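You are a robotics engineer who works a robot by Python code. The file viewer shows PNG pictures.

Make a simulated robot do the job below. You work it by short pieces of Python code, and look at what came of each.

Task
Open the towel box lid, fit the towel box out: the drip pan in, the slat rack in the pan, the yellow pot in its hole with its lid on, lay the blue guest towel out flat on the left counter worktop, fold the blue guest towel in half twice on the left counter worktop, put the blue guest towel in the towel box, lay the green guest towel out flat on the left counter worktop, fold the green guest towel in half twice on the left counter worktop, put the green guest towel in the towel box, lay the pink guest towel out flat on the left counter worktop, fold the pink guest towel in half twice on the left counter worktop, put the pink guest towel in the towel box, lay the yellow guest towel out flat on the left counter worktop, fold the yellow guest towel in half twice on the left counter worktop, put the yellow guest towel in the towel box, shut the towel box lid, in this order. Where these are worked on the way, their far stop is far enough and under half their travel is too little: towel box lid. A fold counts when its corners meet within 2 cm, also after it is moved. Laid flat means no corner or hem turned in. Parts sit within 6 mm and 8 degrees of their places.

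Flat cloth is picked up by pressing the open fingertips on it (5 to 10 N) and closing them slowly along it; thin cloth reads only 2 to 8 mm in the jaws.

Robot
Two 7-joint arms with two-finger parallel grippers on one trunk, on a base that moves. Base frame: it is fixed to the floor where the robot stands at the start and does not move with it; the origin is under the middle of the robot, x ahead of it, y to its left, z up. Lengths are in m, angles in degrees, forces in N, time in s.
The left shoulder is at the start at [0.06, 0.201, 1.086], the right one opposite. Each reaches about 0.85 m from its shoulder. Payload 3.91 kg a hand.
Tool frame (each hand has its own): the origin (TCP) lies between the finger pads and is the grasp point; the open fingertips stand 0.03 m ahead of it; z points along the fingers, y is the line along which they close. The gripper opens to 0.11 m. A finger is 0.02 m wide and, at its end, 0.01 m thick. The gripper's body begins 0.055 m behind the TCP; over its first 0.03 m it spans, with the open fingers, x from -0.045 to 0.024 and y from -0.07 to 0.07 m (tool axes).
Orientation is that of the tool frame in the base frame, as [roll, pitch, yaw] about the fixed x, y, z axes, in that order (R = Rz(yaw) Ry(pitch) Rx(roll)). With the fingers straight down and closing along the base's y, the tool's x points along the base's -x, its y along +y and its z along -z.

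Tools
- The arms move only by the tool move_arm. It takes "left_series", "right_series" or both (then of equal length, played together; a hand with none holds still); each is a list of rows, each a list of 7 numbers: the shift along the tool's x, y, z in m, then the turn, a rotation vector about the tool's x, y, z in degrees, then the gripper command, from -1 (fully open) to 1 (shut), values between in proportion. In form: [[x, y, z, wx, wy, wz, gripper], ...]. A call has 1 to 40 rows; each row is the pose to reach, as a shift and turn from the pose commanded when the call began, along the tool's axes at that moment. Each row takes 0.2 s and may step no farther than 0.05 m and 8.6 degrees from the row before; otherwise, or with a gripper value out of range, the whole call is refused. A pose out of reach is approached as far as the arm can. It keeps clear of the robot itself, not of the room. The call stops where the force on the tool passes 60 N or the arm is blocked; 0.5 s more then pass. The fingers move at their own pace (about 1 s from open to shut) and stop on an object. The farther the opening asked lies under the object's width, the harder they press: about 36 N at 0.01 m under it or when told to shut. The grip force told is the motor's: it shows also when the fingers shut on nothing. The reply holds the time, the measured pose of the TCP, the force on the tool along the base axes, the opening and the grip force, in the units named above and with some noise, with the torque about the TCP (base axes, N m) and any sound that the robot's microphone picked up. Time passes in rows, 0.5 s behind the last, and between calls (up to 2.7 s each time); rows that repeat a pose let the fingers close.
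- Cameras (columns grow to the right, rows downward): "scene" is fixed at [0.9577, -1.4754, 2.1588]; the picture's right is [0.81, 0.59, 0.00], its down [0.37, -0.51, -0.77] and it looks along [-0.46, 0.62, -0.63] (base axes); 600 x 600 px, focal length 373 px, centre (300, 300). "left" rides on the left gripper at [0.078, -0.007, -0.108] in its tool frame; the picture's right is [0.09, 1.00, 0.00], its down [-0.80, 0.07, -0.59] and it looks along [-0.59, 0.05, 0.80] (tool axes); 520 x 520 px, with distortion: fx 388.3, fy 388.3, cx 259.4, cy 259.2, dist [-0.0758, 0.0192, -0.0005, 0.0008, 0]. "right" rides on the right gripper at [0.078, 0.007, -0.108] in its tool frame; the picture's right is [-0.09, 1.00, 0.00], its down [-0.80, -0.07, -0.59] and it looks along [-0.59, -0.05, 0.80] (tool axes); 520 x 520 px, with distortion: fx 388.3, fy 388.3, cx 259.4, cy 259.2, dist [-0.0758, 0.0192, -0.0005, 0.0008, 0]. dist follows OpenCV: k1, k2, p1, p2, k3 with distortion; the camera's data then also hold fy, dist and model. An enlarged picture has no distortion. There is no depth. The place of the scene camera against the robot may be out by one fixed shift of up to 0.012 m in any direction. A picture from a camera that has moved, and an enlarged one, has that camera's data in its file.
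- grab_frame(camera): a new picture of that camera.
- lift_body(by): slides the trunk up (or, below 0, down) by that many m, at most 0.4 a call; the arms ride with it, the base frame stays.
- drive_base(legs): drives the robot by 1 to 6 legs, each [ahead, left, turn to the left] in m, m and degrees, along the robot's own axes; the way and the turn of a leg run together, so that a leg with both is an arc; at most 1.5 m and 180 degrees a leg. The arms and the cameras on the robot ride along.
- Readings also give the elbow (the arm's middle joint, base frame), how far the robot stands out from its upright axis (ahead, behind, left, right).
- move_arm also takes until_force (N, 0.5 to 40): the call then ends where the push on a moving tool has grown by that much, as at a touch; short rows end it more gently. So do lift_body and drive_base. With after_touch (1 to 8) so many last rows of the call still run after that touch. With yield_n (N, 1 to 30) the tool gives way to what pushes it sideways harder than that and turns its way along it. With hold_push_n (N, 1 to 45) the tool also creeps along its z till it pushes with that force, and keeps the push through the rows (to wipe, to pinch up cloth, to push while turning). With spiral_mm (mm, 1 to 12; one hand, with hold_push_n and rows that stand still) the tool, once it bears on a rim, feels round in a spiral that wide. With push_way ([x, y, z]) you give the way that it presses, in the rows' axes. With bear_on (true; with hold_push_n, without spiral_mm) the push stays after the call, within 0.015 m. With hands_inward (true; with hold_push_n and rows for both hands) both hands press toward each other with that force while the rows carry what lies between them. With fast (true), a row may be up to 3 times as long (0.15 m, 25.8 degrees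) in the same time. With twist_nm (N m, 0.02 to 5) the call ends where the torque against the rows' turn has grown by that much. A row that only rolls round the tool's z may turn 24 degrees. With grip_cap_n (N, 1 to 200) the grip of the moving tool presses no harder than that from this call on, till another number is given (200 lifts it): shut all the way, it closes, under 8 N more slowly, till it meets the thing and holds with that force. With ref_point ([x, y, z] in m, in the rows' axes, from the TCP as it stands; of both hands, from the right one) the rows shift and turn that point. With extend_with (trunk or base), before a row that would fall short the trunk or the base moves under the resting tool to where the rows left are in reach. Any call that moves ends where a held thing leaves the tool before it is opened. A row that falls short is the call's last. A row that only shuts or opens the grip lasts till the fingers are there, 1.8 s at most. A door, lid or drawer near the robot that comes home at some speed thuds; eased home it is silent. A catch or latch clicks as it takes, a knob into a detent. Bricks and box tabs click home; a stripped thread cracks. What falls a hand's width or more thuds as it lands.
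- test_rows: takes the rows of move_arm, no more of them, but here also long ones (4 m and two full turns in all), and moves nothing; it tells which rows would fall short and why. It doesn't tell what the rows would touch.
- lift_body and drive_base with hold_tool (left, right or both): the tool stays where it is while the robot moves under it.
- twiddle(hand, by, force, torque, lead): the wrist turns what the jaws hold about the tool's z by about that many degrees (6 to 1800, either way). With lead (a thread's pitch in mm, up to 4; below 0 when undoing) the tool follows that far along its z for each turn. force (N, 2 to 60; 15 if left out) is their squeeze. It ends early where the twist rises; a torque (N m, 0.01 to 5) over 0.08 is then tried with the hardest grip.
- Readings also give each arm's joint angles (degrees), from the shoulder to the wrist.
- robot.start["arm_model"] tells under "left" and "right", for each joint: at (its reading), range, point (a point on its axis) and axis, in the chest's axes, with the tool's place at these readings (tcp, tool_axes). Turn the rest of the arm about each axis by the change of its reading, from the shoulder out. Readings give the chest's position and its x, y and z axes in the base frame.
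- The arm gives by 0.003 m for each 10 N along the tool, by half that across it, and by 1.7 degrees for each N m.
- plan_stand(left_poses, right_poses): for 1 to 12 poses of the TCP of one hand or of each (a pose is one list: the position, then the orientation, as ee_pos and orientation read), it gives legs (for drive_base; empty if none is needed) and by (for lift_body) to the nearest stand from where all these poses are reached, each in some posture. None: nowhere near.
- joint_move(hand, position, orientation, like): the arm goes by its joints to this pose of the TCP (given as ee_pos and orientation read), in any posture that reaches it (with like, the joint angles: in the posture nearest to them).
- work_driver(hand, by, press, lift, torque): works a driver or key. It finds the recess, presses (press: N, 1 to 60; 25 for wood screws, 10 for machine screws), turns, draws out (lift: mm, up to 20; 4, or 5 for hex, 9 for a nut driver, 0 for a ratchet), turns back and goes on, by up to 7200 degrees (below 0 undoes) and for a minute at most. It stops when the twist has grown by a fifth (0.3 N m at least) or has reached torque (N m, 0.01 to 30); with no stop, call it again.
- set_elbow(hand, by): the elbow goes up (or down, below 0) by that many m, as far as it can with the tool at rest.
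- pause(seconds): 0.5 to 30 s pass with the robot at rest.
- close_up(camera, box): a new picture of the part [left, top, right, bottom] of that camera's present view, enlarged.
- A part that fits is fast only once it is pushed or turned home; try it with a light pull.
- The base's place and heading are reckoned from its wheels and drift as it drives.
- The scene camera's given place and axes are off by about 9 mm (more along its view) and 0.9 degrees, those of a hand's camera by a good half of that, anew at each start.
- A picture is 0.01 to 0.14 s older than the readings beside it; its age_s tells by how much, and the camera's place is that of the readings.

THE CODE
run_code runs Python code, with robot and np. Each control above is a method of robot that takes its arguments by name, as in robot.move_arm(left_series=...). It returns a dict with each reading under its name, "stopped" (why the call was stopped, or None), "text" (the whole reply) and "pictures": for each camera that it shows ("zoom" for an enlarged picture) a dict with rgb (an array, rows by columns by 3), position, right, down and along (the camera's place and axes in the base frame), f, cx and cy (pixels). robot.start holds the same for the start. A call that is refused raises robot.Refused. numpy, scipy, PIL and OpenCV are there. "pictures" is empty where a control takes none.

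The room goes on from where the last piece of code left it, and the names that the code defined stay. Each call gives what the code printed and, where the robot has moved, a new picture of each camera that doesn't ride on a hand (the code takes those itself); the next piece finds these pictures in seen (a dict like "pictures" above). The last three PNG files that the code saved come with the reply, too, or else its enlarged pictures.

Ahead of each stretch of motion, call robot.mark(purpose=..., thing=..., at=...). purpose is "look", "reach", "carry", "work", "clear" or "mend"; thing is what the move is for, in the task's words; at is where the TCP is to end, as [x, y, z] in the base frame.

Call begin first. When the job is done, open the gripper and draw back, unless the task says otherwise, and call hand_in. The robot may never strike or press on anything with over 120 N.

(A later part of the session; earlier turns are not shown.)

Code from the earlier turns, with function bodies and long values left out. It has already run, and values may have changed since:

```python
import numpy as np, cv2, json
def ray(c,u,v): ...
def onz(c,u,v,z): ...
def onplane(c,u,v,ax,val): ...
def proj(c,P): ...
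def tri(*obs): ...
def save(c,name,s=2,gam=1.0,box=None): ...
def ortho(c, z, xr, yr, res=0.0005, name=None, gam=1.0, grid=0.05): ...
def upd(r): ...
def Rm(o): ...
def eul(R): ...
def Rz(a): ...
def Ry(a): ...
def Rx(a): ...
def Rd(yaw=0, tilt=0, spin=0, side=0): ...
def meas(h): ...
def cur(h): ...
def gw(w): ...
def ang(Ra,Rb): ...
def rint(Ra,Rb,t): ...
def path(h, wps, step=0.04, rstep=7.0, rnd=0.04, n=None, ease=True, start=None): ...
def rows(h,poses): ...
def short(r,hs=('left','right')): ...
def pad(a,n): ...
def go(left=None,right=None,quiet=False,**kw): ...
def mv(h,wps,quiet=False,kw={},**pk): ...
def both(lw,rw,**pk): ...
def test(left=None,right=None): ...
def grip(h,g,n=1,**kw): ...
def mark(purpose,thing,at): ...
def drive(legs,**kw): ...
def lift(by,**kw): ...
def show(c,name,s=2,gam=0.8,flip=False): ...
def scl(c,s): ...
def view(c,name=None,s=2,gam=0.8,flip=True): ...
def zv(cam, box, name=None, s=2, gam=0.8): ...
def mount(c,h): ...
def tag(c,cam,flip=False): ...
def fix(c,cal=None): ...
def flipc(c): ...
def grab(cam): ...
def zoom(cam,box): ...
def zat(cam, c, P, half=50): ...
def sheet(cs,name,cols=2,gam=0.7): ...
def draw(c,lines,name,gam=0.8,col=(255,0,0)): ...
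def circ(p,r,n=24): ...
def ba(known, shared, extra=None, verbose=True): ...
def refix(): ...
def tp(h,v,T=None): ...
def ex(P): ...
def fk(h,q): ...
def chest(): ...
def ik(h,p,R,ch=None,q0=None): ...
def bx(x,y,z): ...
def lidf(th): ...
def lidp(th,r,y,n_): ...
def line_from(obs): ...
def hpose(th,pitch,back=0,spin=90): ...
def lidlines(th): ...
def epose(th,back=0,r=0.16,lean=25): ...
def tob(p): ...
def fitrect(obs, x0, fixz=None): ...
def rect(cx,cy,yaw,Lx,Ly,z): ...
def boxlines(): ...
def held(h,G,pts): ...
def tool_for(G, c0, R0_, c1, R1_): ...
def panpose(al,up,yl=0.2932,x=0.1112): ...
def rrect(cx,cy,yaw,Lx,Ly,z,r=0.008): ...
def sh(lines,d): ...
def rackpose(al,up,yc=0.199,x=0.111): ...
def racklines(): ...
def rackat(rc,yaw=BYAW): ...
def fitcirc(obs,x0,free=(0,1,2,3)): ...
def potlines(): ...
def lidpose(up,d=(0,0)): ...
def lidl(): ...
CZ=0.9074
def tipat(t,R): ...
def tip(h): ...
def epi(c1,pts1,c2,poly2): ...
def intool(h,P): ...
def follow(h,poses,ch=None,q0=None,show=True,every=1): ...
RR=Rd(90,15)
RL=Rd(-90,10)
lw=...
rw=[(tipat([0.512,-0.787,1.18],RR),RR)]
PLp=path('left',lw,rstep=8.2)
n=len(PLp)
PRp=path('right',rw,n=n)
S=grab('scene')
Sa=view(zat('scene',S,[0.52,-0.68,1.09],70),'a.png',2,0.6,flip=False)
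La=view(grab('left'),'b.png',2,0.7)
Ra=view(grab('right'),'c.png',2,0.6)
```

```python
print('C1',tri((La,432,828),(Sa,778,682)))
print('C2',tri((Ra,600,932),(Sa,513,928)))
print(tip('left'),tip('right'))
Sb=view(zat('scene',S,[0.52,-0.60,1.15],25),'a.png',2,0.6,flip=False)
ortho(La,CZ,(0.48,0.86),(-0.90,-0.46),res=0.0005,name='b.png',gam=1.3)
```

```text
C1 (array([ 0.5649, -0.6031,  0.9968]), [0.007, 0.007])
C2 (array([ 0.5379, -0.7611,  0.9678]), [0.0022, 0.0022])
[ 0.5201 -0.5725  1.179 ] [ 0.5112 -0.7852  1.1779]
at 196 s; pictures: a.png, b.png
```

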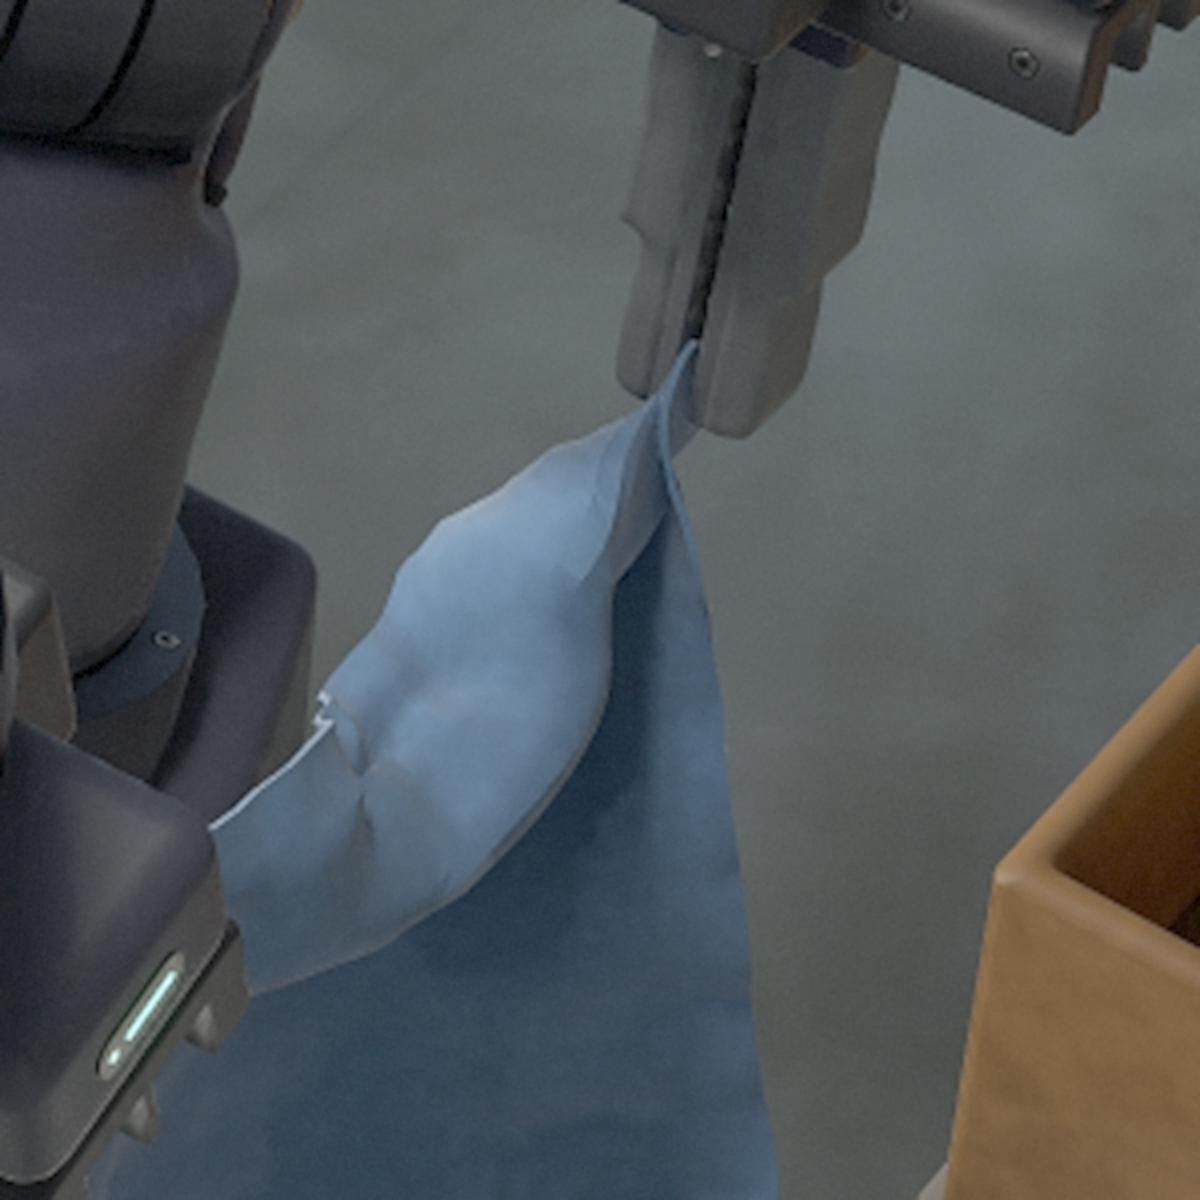

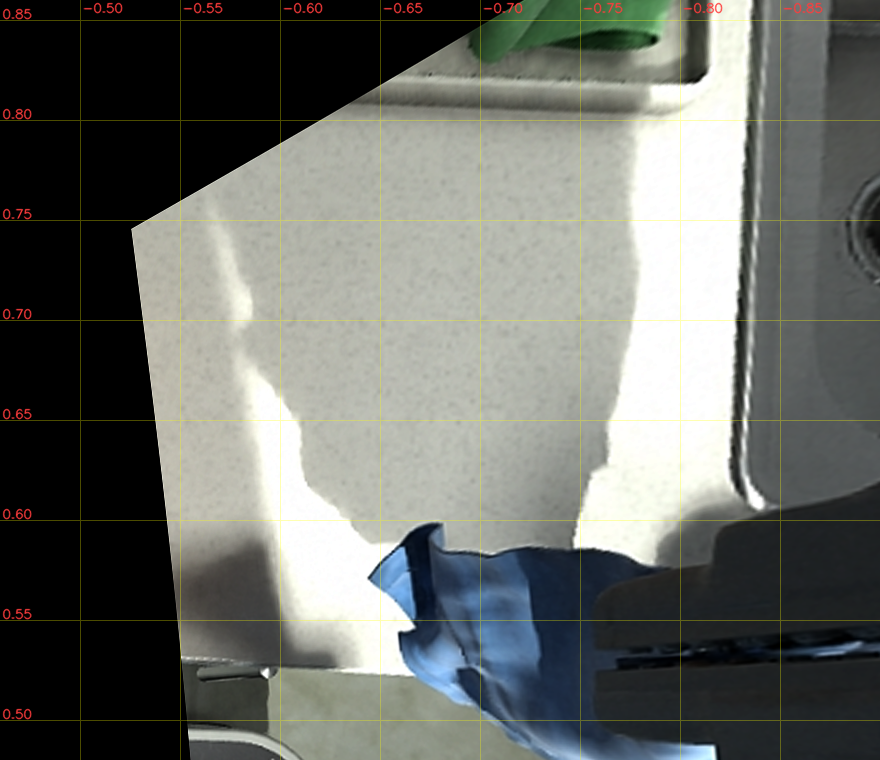

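```python
YAW=-2.25
def pair(x,yc,z,d,thl=0,thr=None,ll=10,lr=15):
    # two hands closing along x, tips d apart along the counter edge; th leans the fingers forward
    thr=thl if thr is None else thr
    ey=Rz(YAW)@np.array([0,1.,0]); c=np.array([x,yc+(x-0.55)*np.tan(np.radians(YAW)),z])
    RL=Rz(YAW)@Ry(-thl)@Rd(-90,ll); RR=Rz(YAW)@Ry(-thr)@Rd(90,lr)
    return (tipat(c+ey*d/2,RL),RL),(tipat(c-ey*d/2,RR),RR)
def pairs(specs,gl=None,gr=None,**pk):
    w=[pair(*s) for s in specs]
    return both([a+(gl,) for a,b in w],[b+(gr,) for a,b in w],**pk)
def dists(d): return [round(float(np.linalg.norm((a[0]+a[1][:,2]*.03)-(b[0]+b[1][:,2]*.03))),3) for a,b in zip(d['left'],d['right'])]
D=pairs([(0.70,-0.678,1.18,0.23,15),(0.785,-0.678,1.16,0.23,25),(0.72,-0.678,1.085,0.23,25),(0.56,-0.678,0.925,0.23,25)])
print(dists(D)); follow('left',D['left'],every=3); follow('right',D['right'],every=3); test(**D)
```

```text
[0.217, 0.221, 0.224, 0.227, 0.229, 0.23, 0.23, 0.23, 0.23, 0.23, 0.23, 0.23, 0.23, 0.23, 0.23, 0.23]
0 [ 0.545 -0.572  1.18 ] [-44.   1.  -5. 101.  -9.  83. -49.] 0.0 [ 0.3  -0.32  1.4 ]
3 [ 0.669 -0.57   1.18 ] [-37.  12.  -9.  89. -13.  74. -62.] 0.0 [ 0.36 -0.36  1.41]
6 [ 0.774 -0.572  1.154] [-32.  21. -11.  85. -16.  56. -68.] 0.0 [ 0.4  -0.39  1.4 ]
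9 [ 0.708 -0.569  1.069] [-35.  15. -13. 109. -22.  39. -59.] 0.0 [ 0.37 -0.37  1.41]
12 [ 0.624 -0.566  0.984] [-45.  14. -22. 131. -38.  20. -38.] 0.0 [ 0.36 -0.38  1.41]
15 [ 0.565 -0.563  0.925] [-72.  28. -50. 145. -45.  -3. -23.] 0.0 [ 0.34 -0.47  1.42]
0 [ 0.537 -0.789  1.18 ] [-76. -11. -44. 103. -13.  86. -59.] 0.0 [ 0.26 -1.01  1.38]
3 [ 0.661 -0.797  1.18 ] [-63.   9. -53.  91.   0.  73. -82.] 0.0 [ 0.3  -0.91  1.42]
6 [ 0.765 -0.802  1.153] [-49.  21. -49.  87.  12.  55. -97.] 0.0 [ 0.36 -0.86  1.41]
9 [ 0.699 -0.799  1.069] [-55.  13. -51. 111.   7.  37. -95.] 0.0 [ 0.33 -0.89  1.42]
12 [ 0.615 -0.796  0.984] [-56.   8. -53. 134.   4.  17. -95.] 0.0 [ 0.31 -0.91  1.41]
15 [ 0.555 -0.793  0.925] [ -26.   10.  -24.  148.    8.   -1. -103.] 0.0 [ 0.33 -0.93  1.41]
every row is in reach
at 196 s; pictures: scene
```

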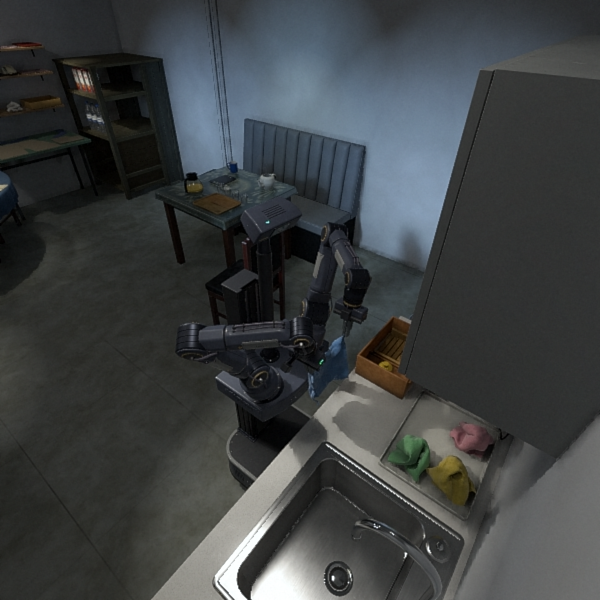

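```python
D=pairs([(0.68,-0.678,1.18,0.229,12),(0.78,-0.678,1.16,0.231,20)],step=0.028)
mark('carry','blue guest towel',D['left'][-1][0])
go(**D)
def look3(P,half=70,names=('a.png','b.png','c.png')):
    global S,Sa,La,Ra
    S=grab('scene'); Sa=view(zat('scene',S,P,half),names[0],2,0.6,flip=False)
    La=view(grab('left'),names[1],2,0.9); Ra=view(grab('right'),names[2],2,0.6)
look3([0.75,-0.68,1.06])
```

```text
t=198.6 stop=None
 l p=[0.775, -0.5659, 1.1856] o=[160.1, 9.2, 84.6] F=[-0.3, 0.2, -0.1] M=[-0.05, 0.01, 0.0] w=0.0018 gf=36.3 q=[-33.9, 25.2, -15.9, 76.8, -9.5, 63.9, -71.9]
 r p=[0.7654, -0.8089, 1.1844] o=[-159.7, 13.9, -87.2] F=[0.5, 0.3, -0.2] M=[-0.01, 0.11, 0.02] w=0.0018 gf=36.1 q=[-46.8, 25.7, -50.6, 79.4, 16.1, 64.7, -97.7]
  >> left joints allow a turn about the tool's z of: [110.0, -280.0] | right joints allow a turn about the tool's z of: [300.0, -80.0]
at 200 s; pictures: scene, a.png, b.png, c.png
```

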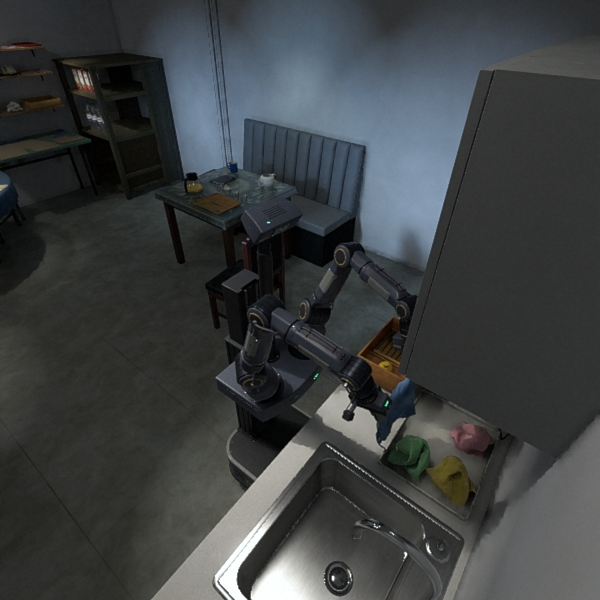

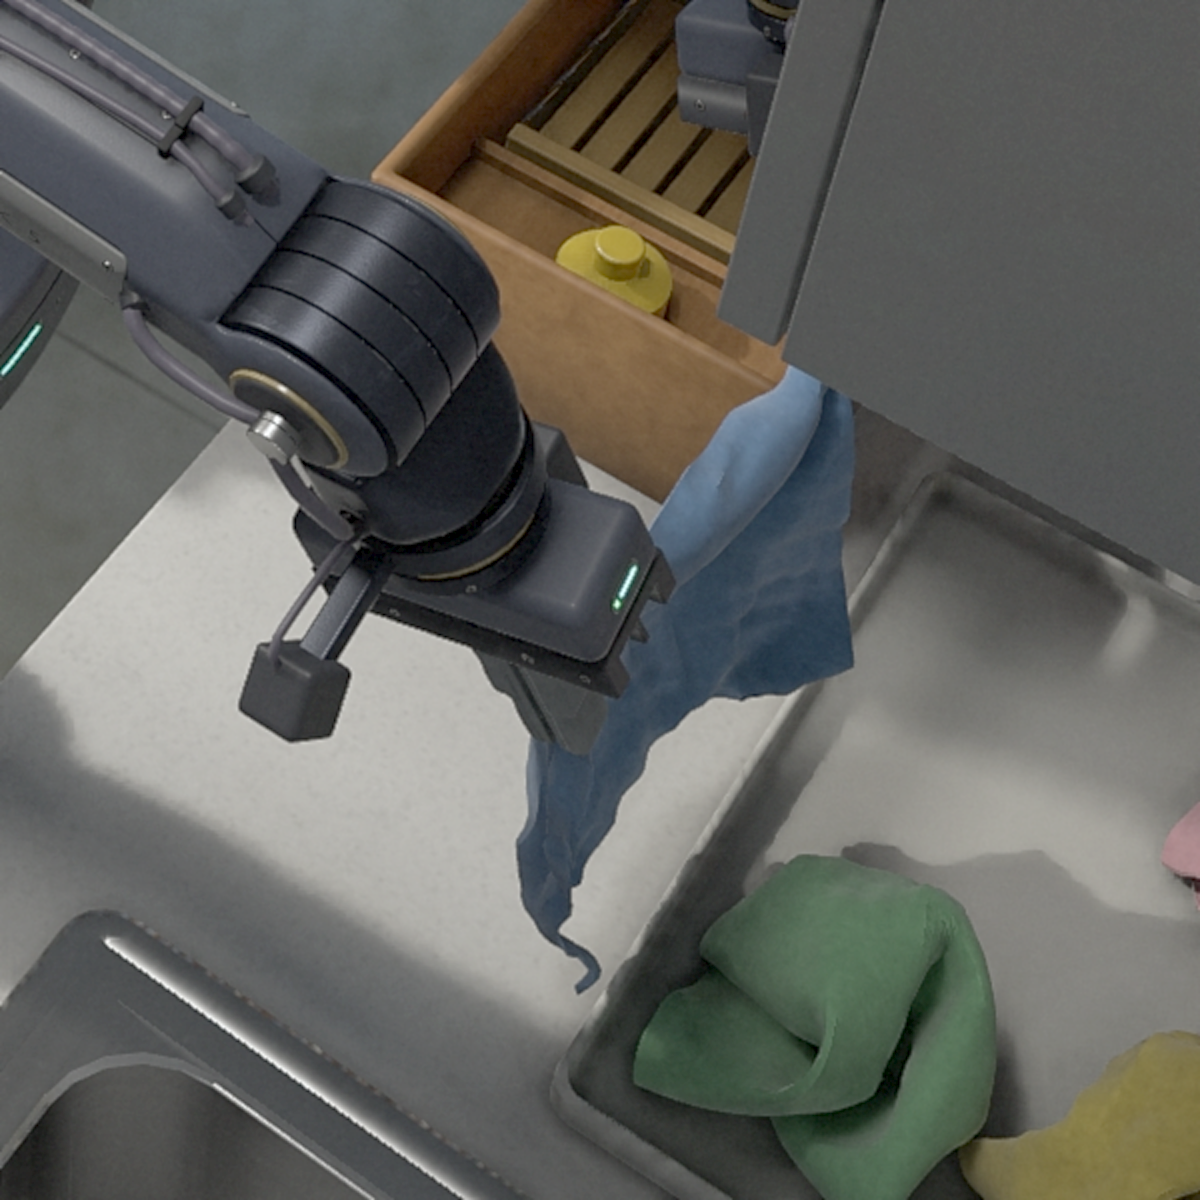

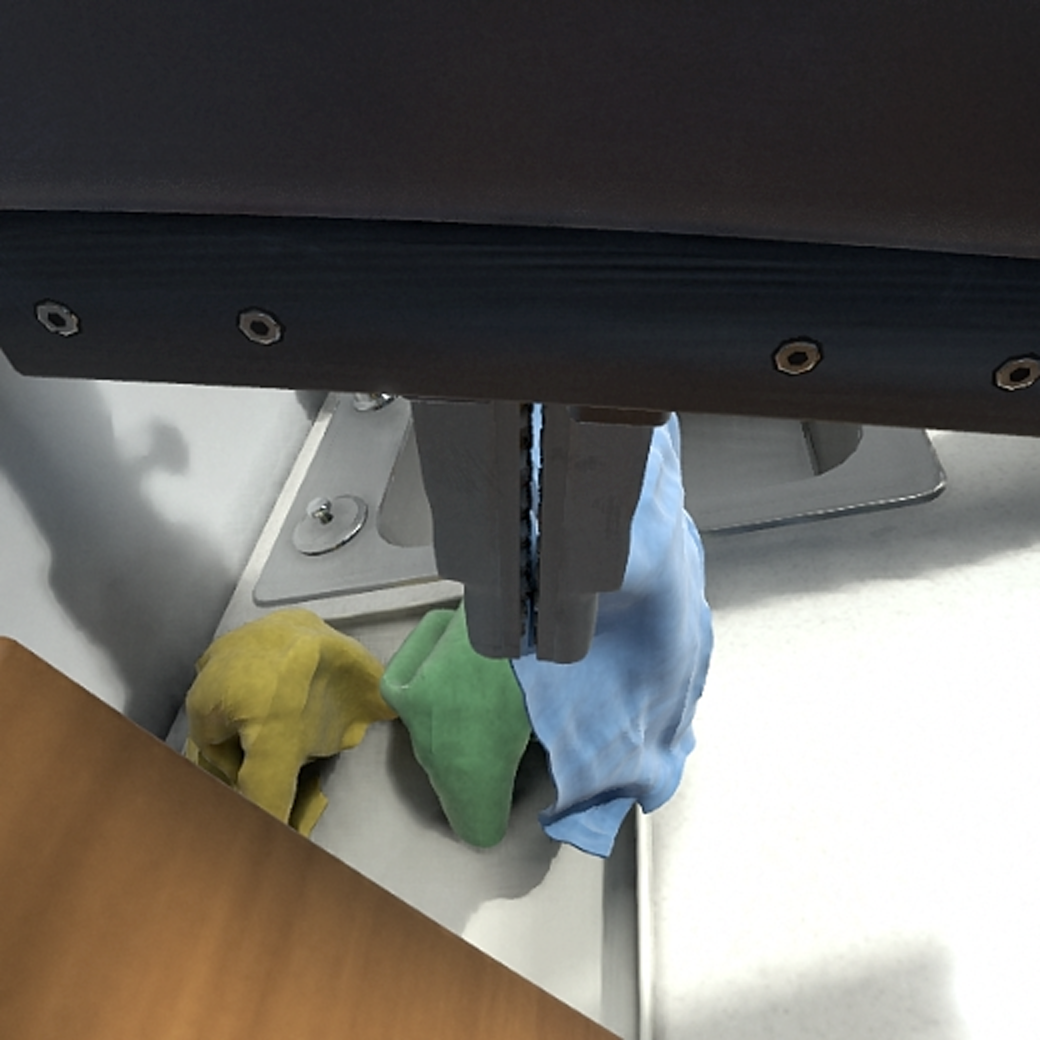

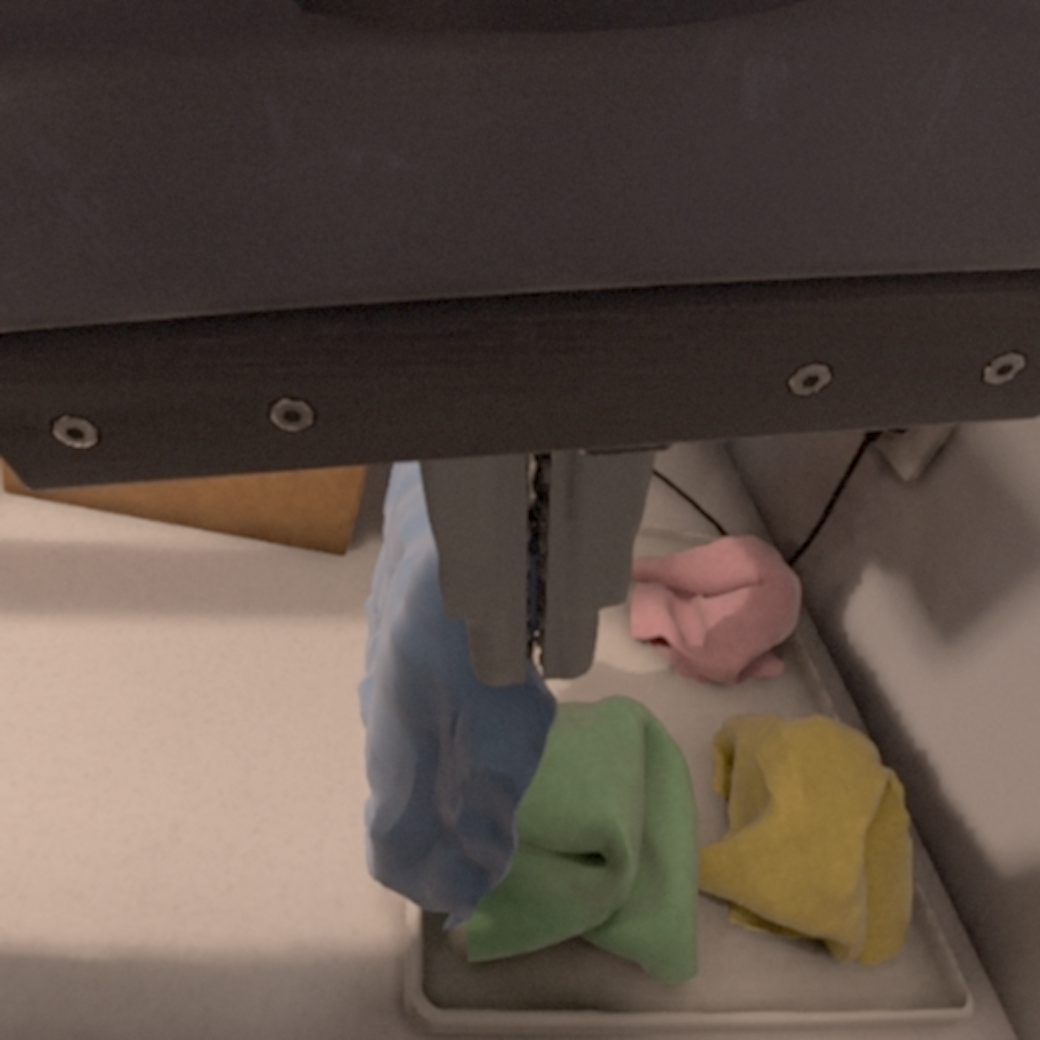

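```python
D=pairs([(0.755,-0.678,1.125,0.236,19),(0.71,-0.678,1.082,0.238,18),(0.61,-0.678,0.985,0.238,16),(0.562,-0.678,0.928,0.238,15)],step=0.022)
print(len(D['left']))
mark('work','blue guest towel',D['left'][-1][0])
go(**D)
look3([0.66,-0.68,0.93],60)
```

```text
16
t=203.7 stop=None
 l p=[0.5582, -0.554, 0.9558] o=[165.0, 9.5, 85.4] F=[-0.3, -1.2, -0.1] M=[-0.1, 0.0, 0.0] w=0.0018 gf=36.3 q=[-46.3, 19.7, -24.9, 138.1, -25.0, 15.5, -46.8]
 r p=[0.5483, -0.8033, 0.9537] o=[-164.8, 14.0, -88.7] F=[0.6, 1.4, -0.4] M=[0.0, 0.1, 0.03] w=0.0018 gf=35.8 q=[-45.7, 14.1, -46.1, 140.9, 17.5, 15.4, -108.5]
  >> left joints allow a turn about the tool's z of: [160.0, -310.0] | right joints allow a turn about the tool's z of: [340.0, -150.0]
at 204 s; pictures: scene, a.png, b.png, c.png
```

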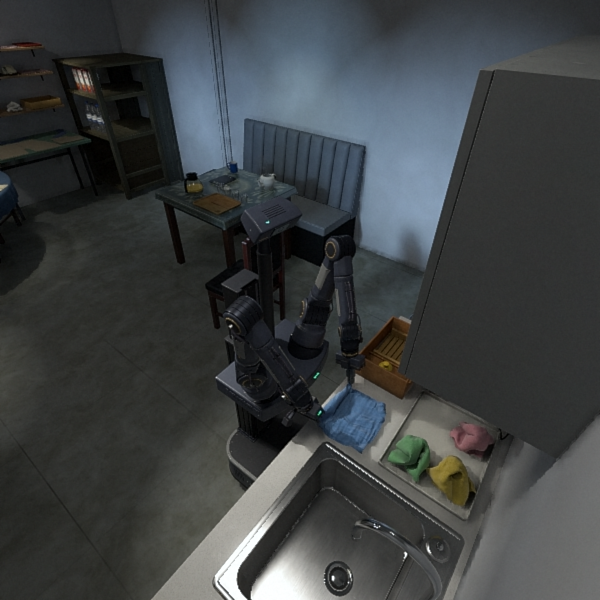

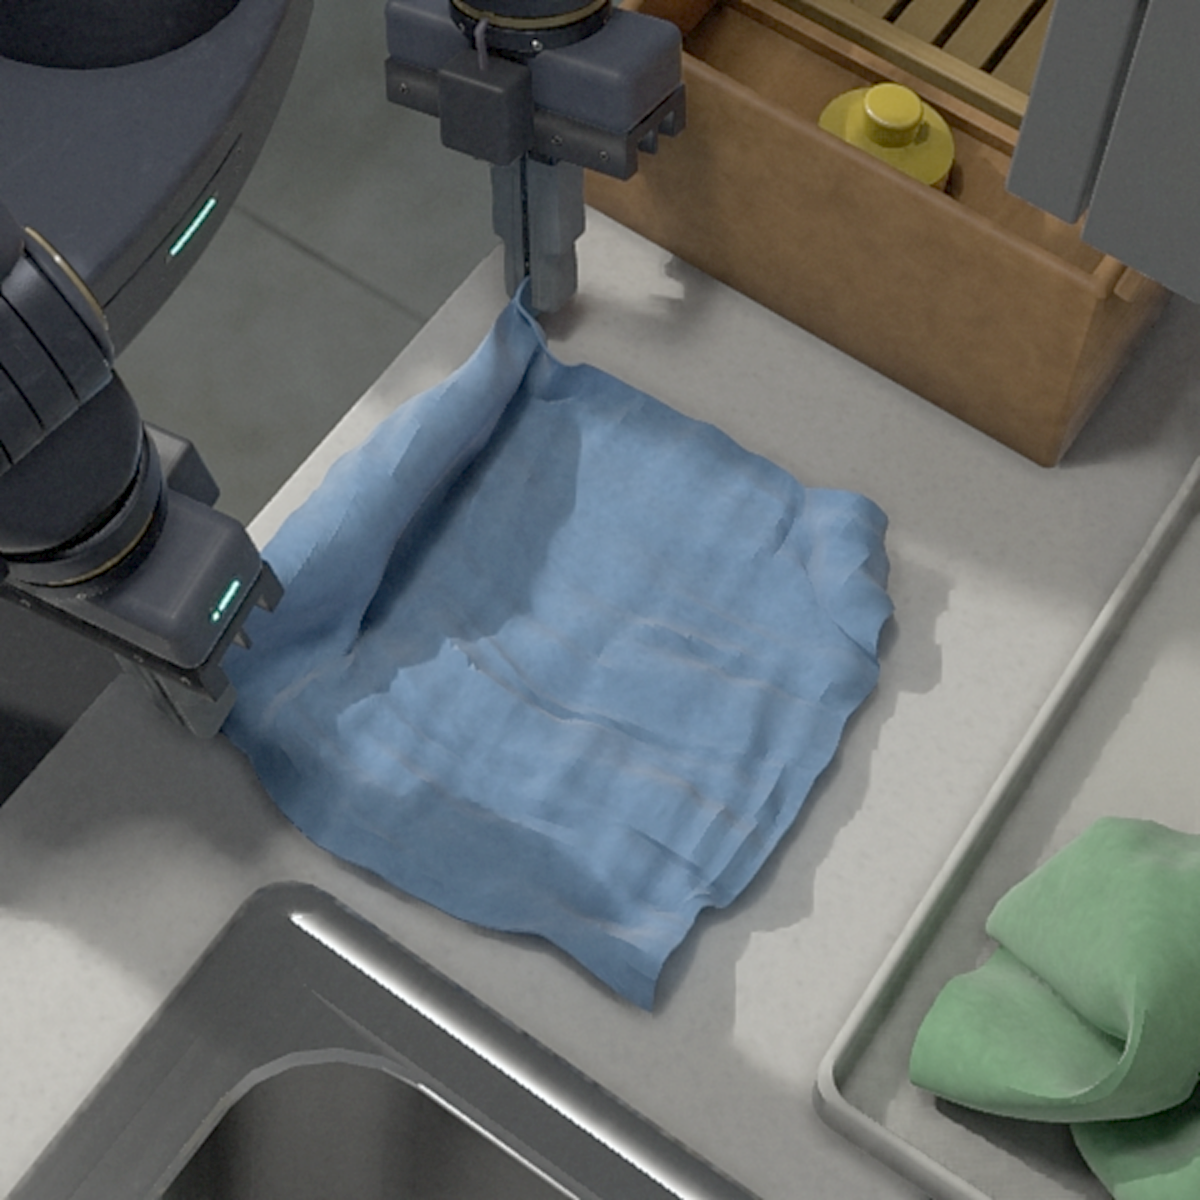

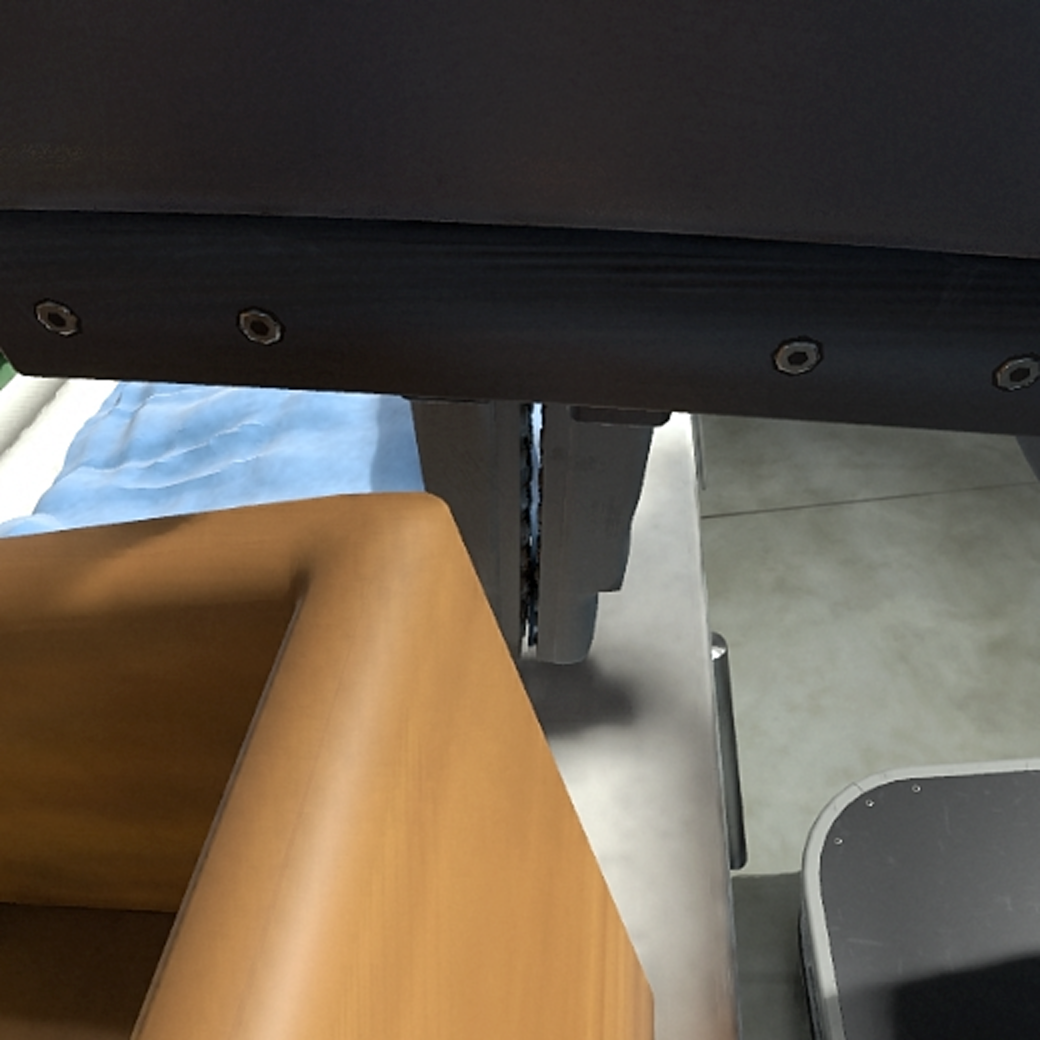

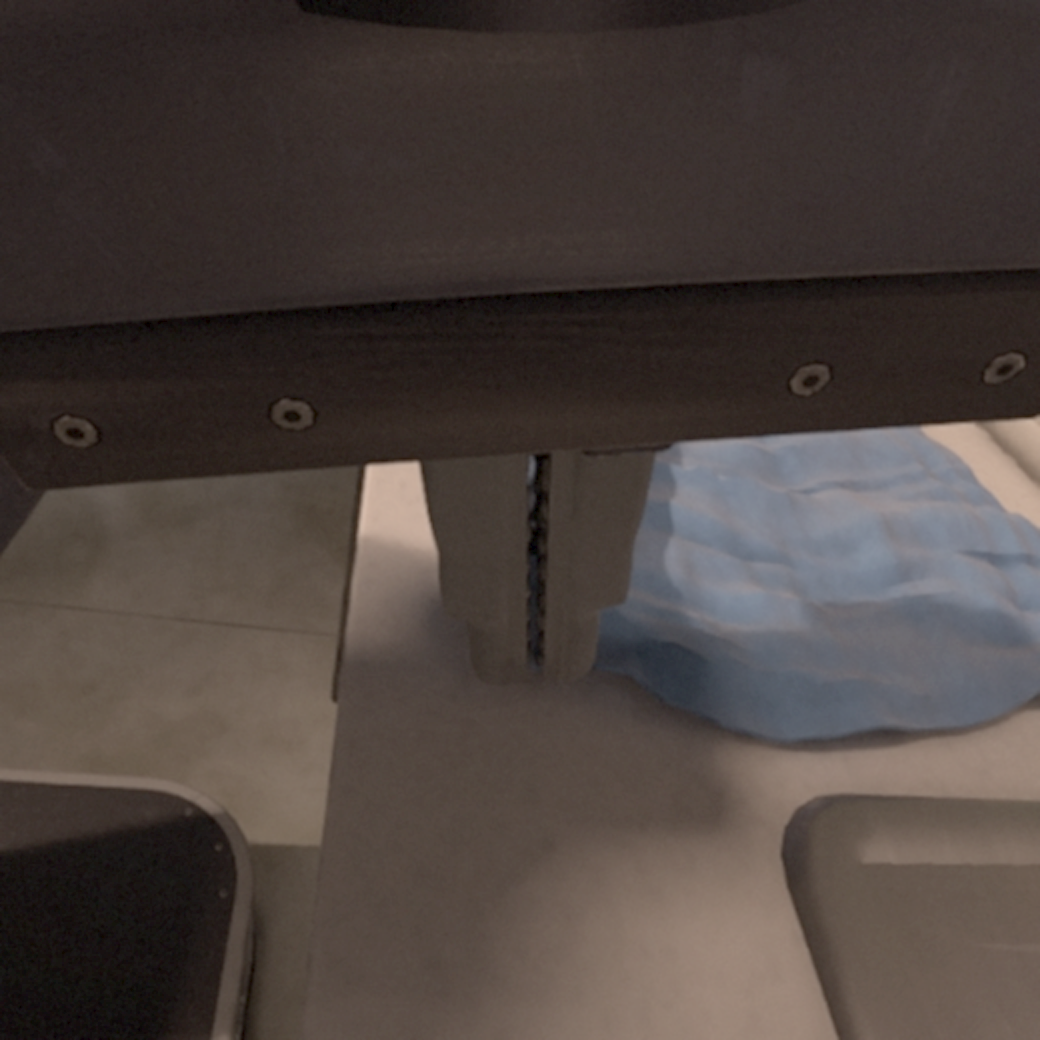

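```python
Sb=view(zat('scene',S,[0.575,-0.585,0.92],18),'a.png',2,0.6,flip=False)
Sc=view(zat('scene',S,[0.73,-0.60,0.92],18),'b.png',2,0.6,flip=False)
ortho(Sa,CZ+0.004,(0.50,0.84),(-0.86,-0.50),res=0.0004,name='c.png',gam=0.7)
```

```text
at 204 s; pictures: a.png, b.png, c.png
```

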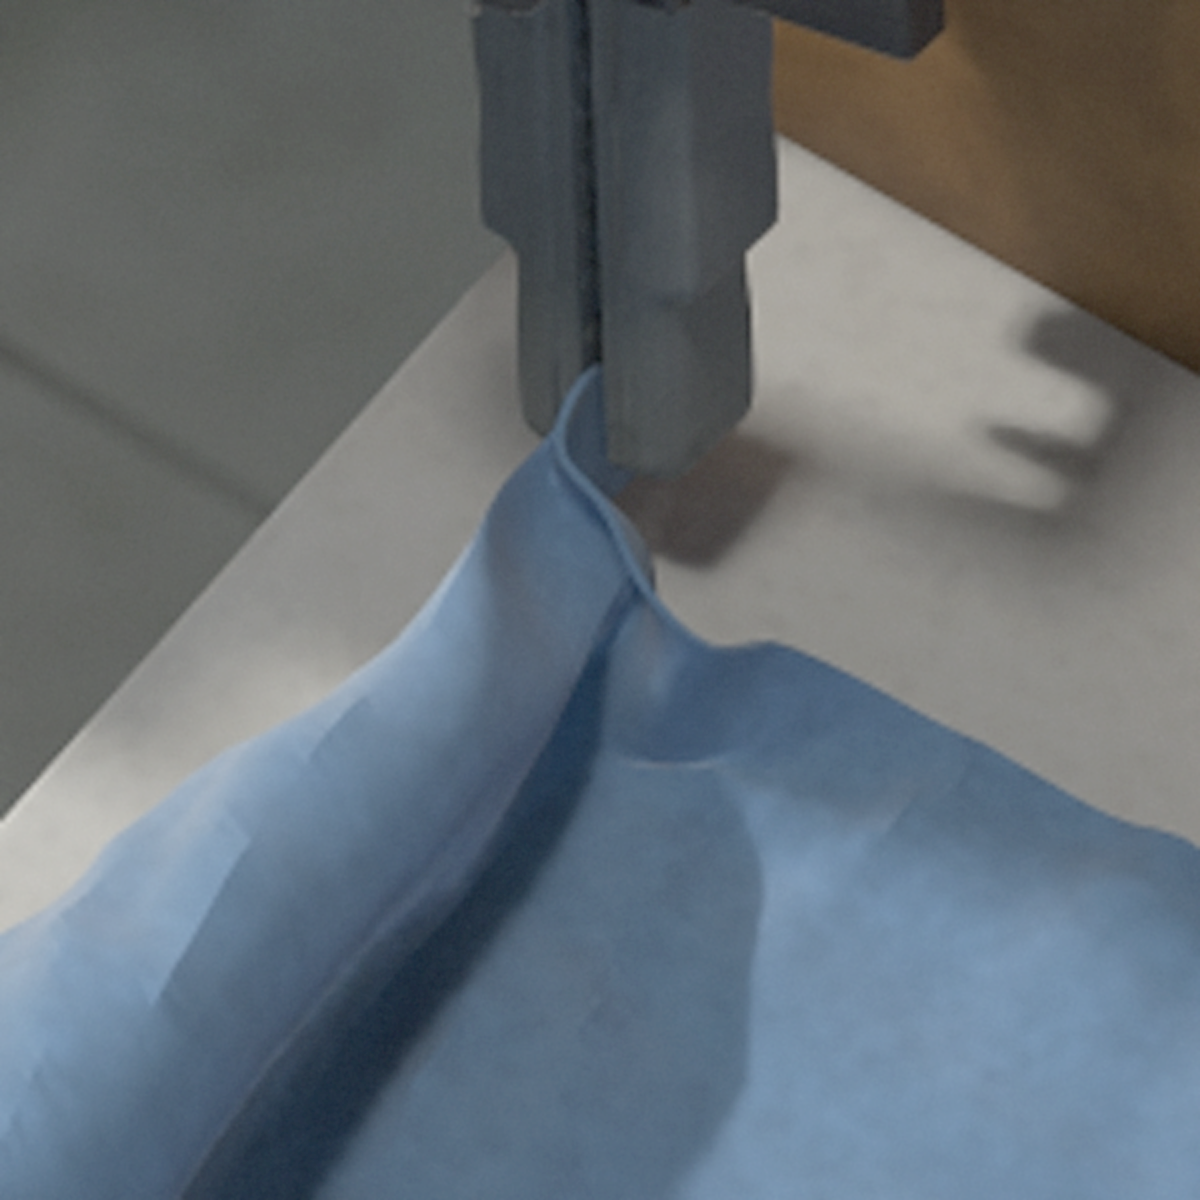

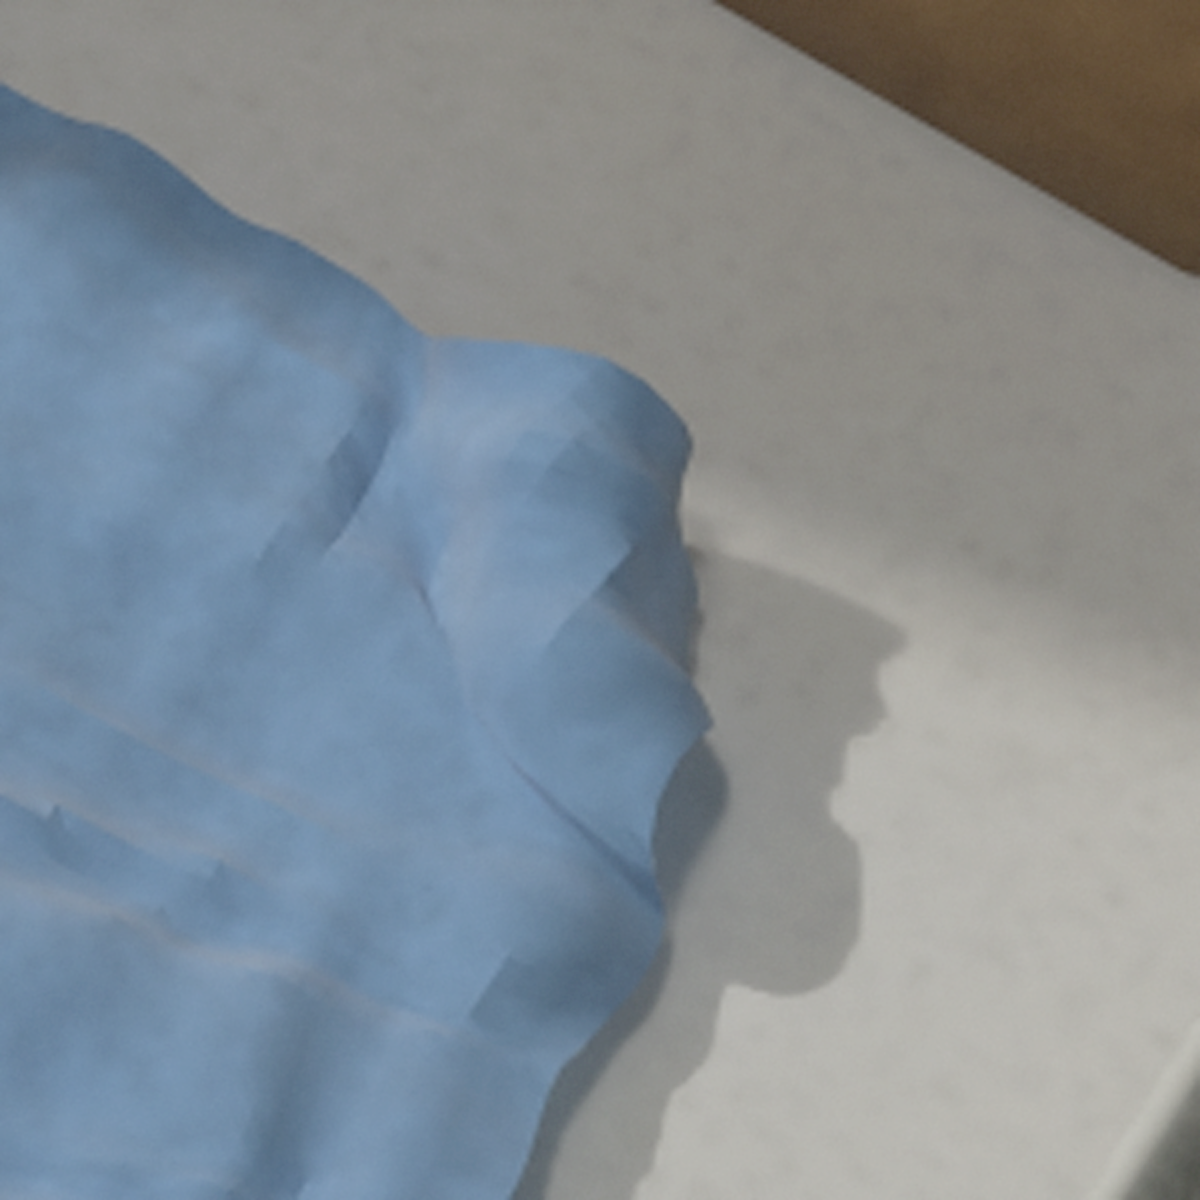

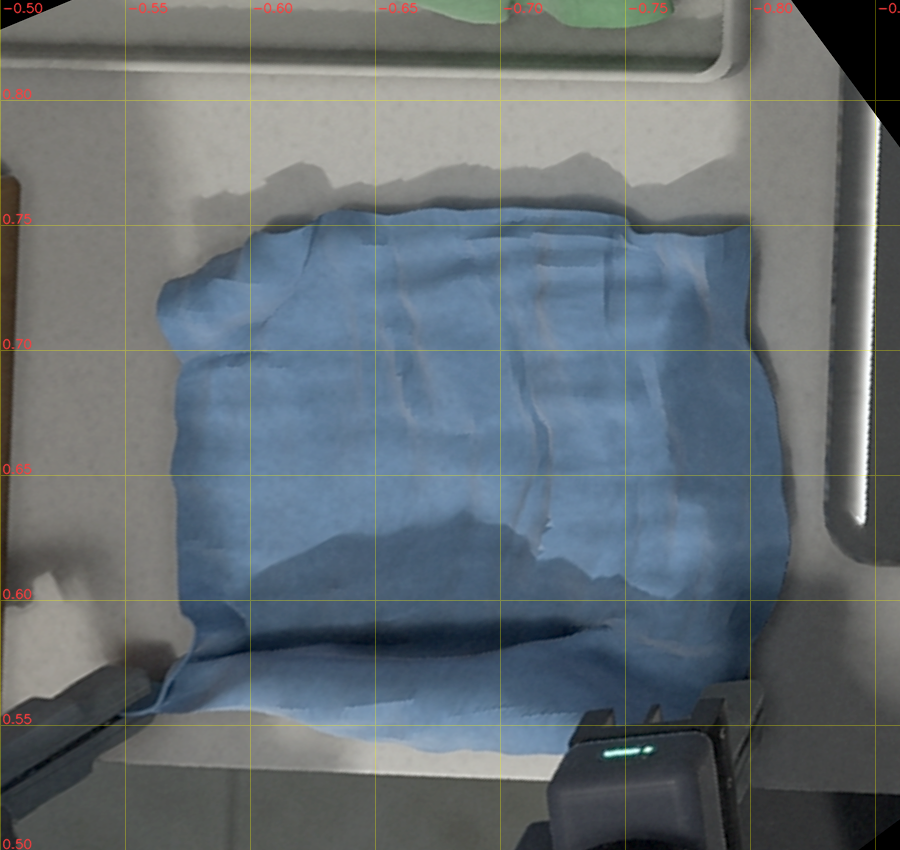

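```python
g=gw(0.022)
(l0,RL0),(r0,RR0)=cur('left'),cur('right')
a,b=pair(0.535,-0.678,0.945,0.238,12)
a2,b2=pair(0.56,-0.678,1.06,0.238,0)
mark('clear','blue guest towel',a2[0])
D=both([a+(g,),a2+(g,)],[b+(g,),b2+(g,)],step=0.025,rnd=0.015)
go(left=[(l0,RL0,g)]+D['left'],right=[(r0,RR0,g)]+D['right'])
look3([0.66,-0.68,0.93],60)
```

```text
t=206.6 stop=None
 l p=[0.5644, -0.5547, 1.0891] o=[-179.7, 9.9, 88.1] F=[-0.2, -0.1, -0.4] M=[0.02, -0.01, 0.01] w=0.0216 gf=0.1 q=[-43.6, 7.5, -17.1, 115.5, -7.6, 62.4, -59.6]
 r p=[0.5546, -0.8033, 1.0864] o=[179.7, 14.7, -92.5] F=[0.5, 0.4, -0.3] M=[-0.04, 0.07, 0.02] w=0.0216 gf=0.1 q=[-79.0, -0.3, -66.3, 118.3, -6.1, 63.2, -74.0]
  >> left joints allow a turn about the tool's z of: [110.0, -270.0] | right joints allow a turn about the tool's z of: [240.0, -160.0]
at 207 s; pictures: scene, a.png, b.png, c.png
```

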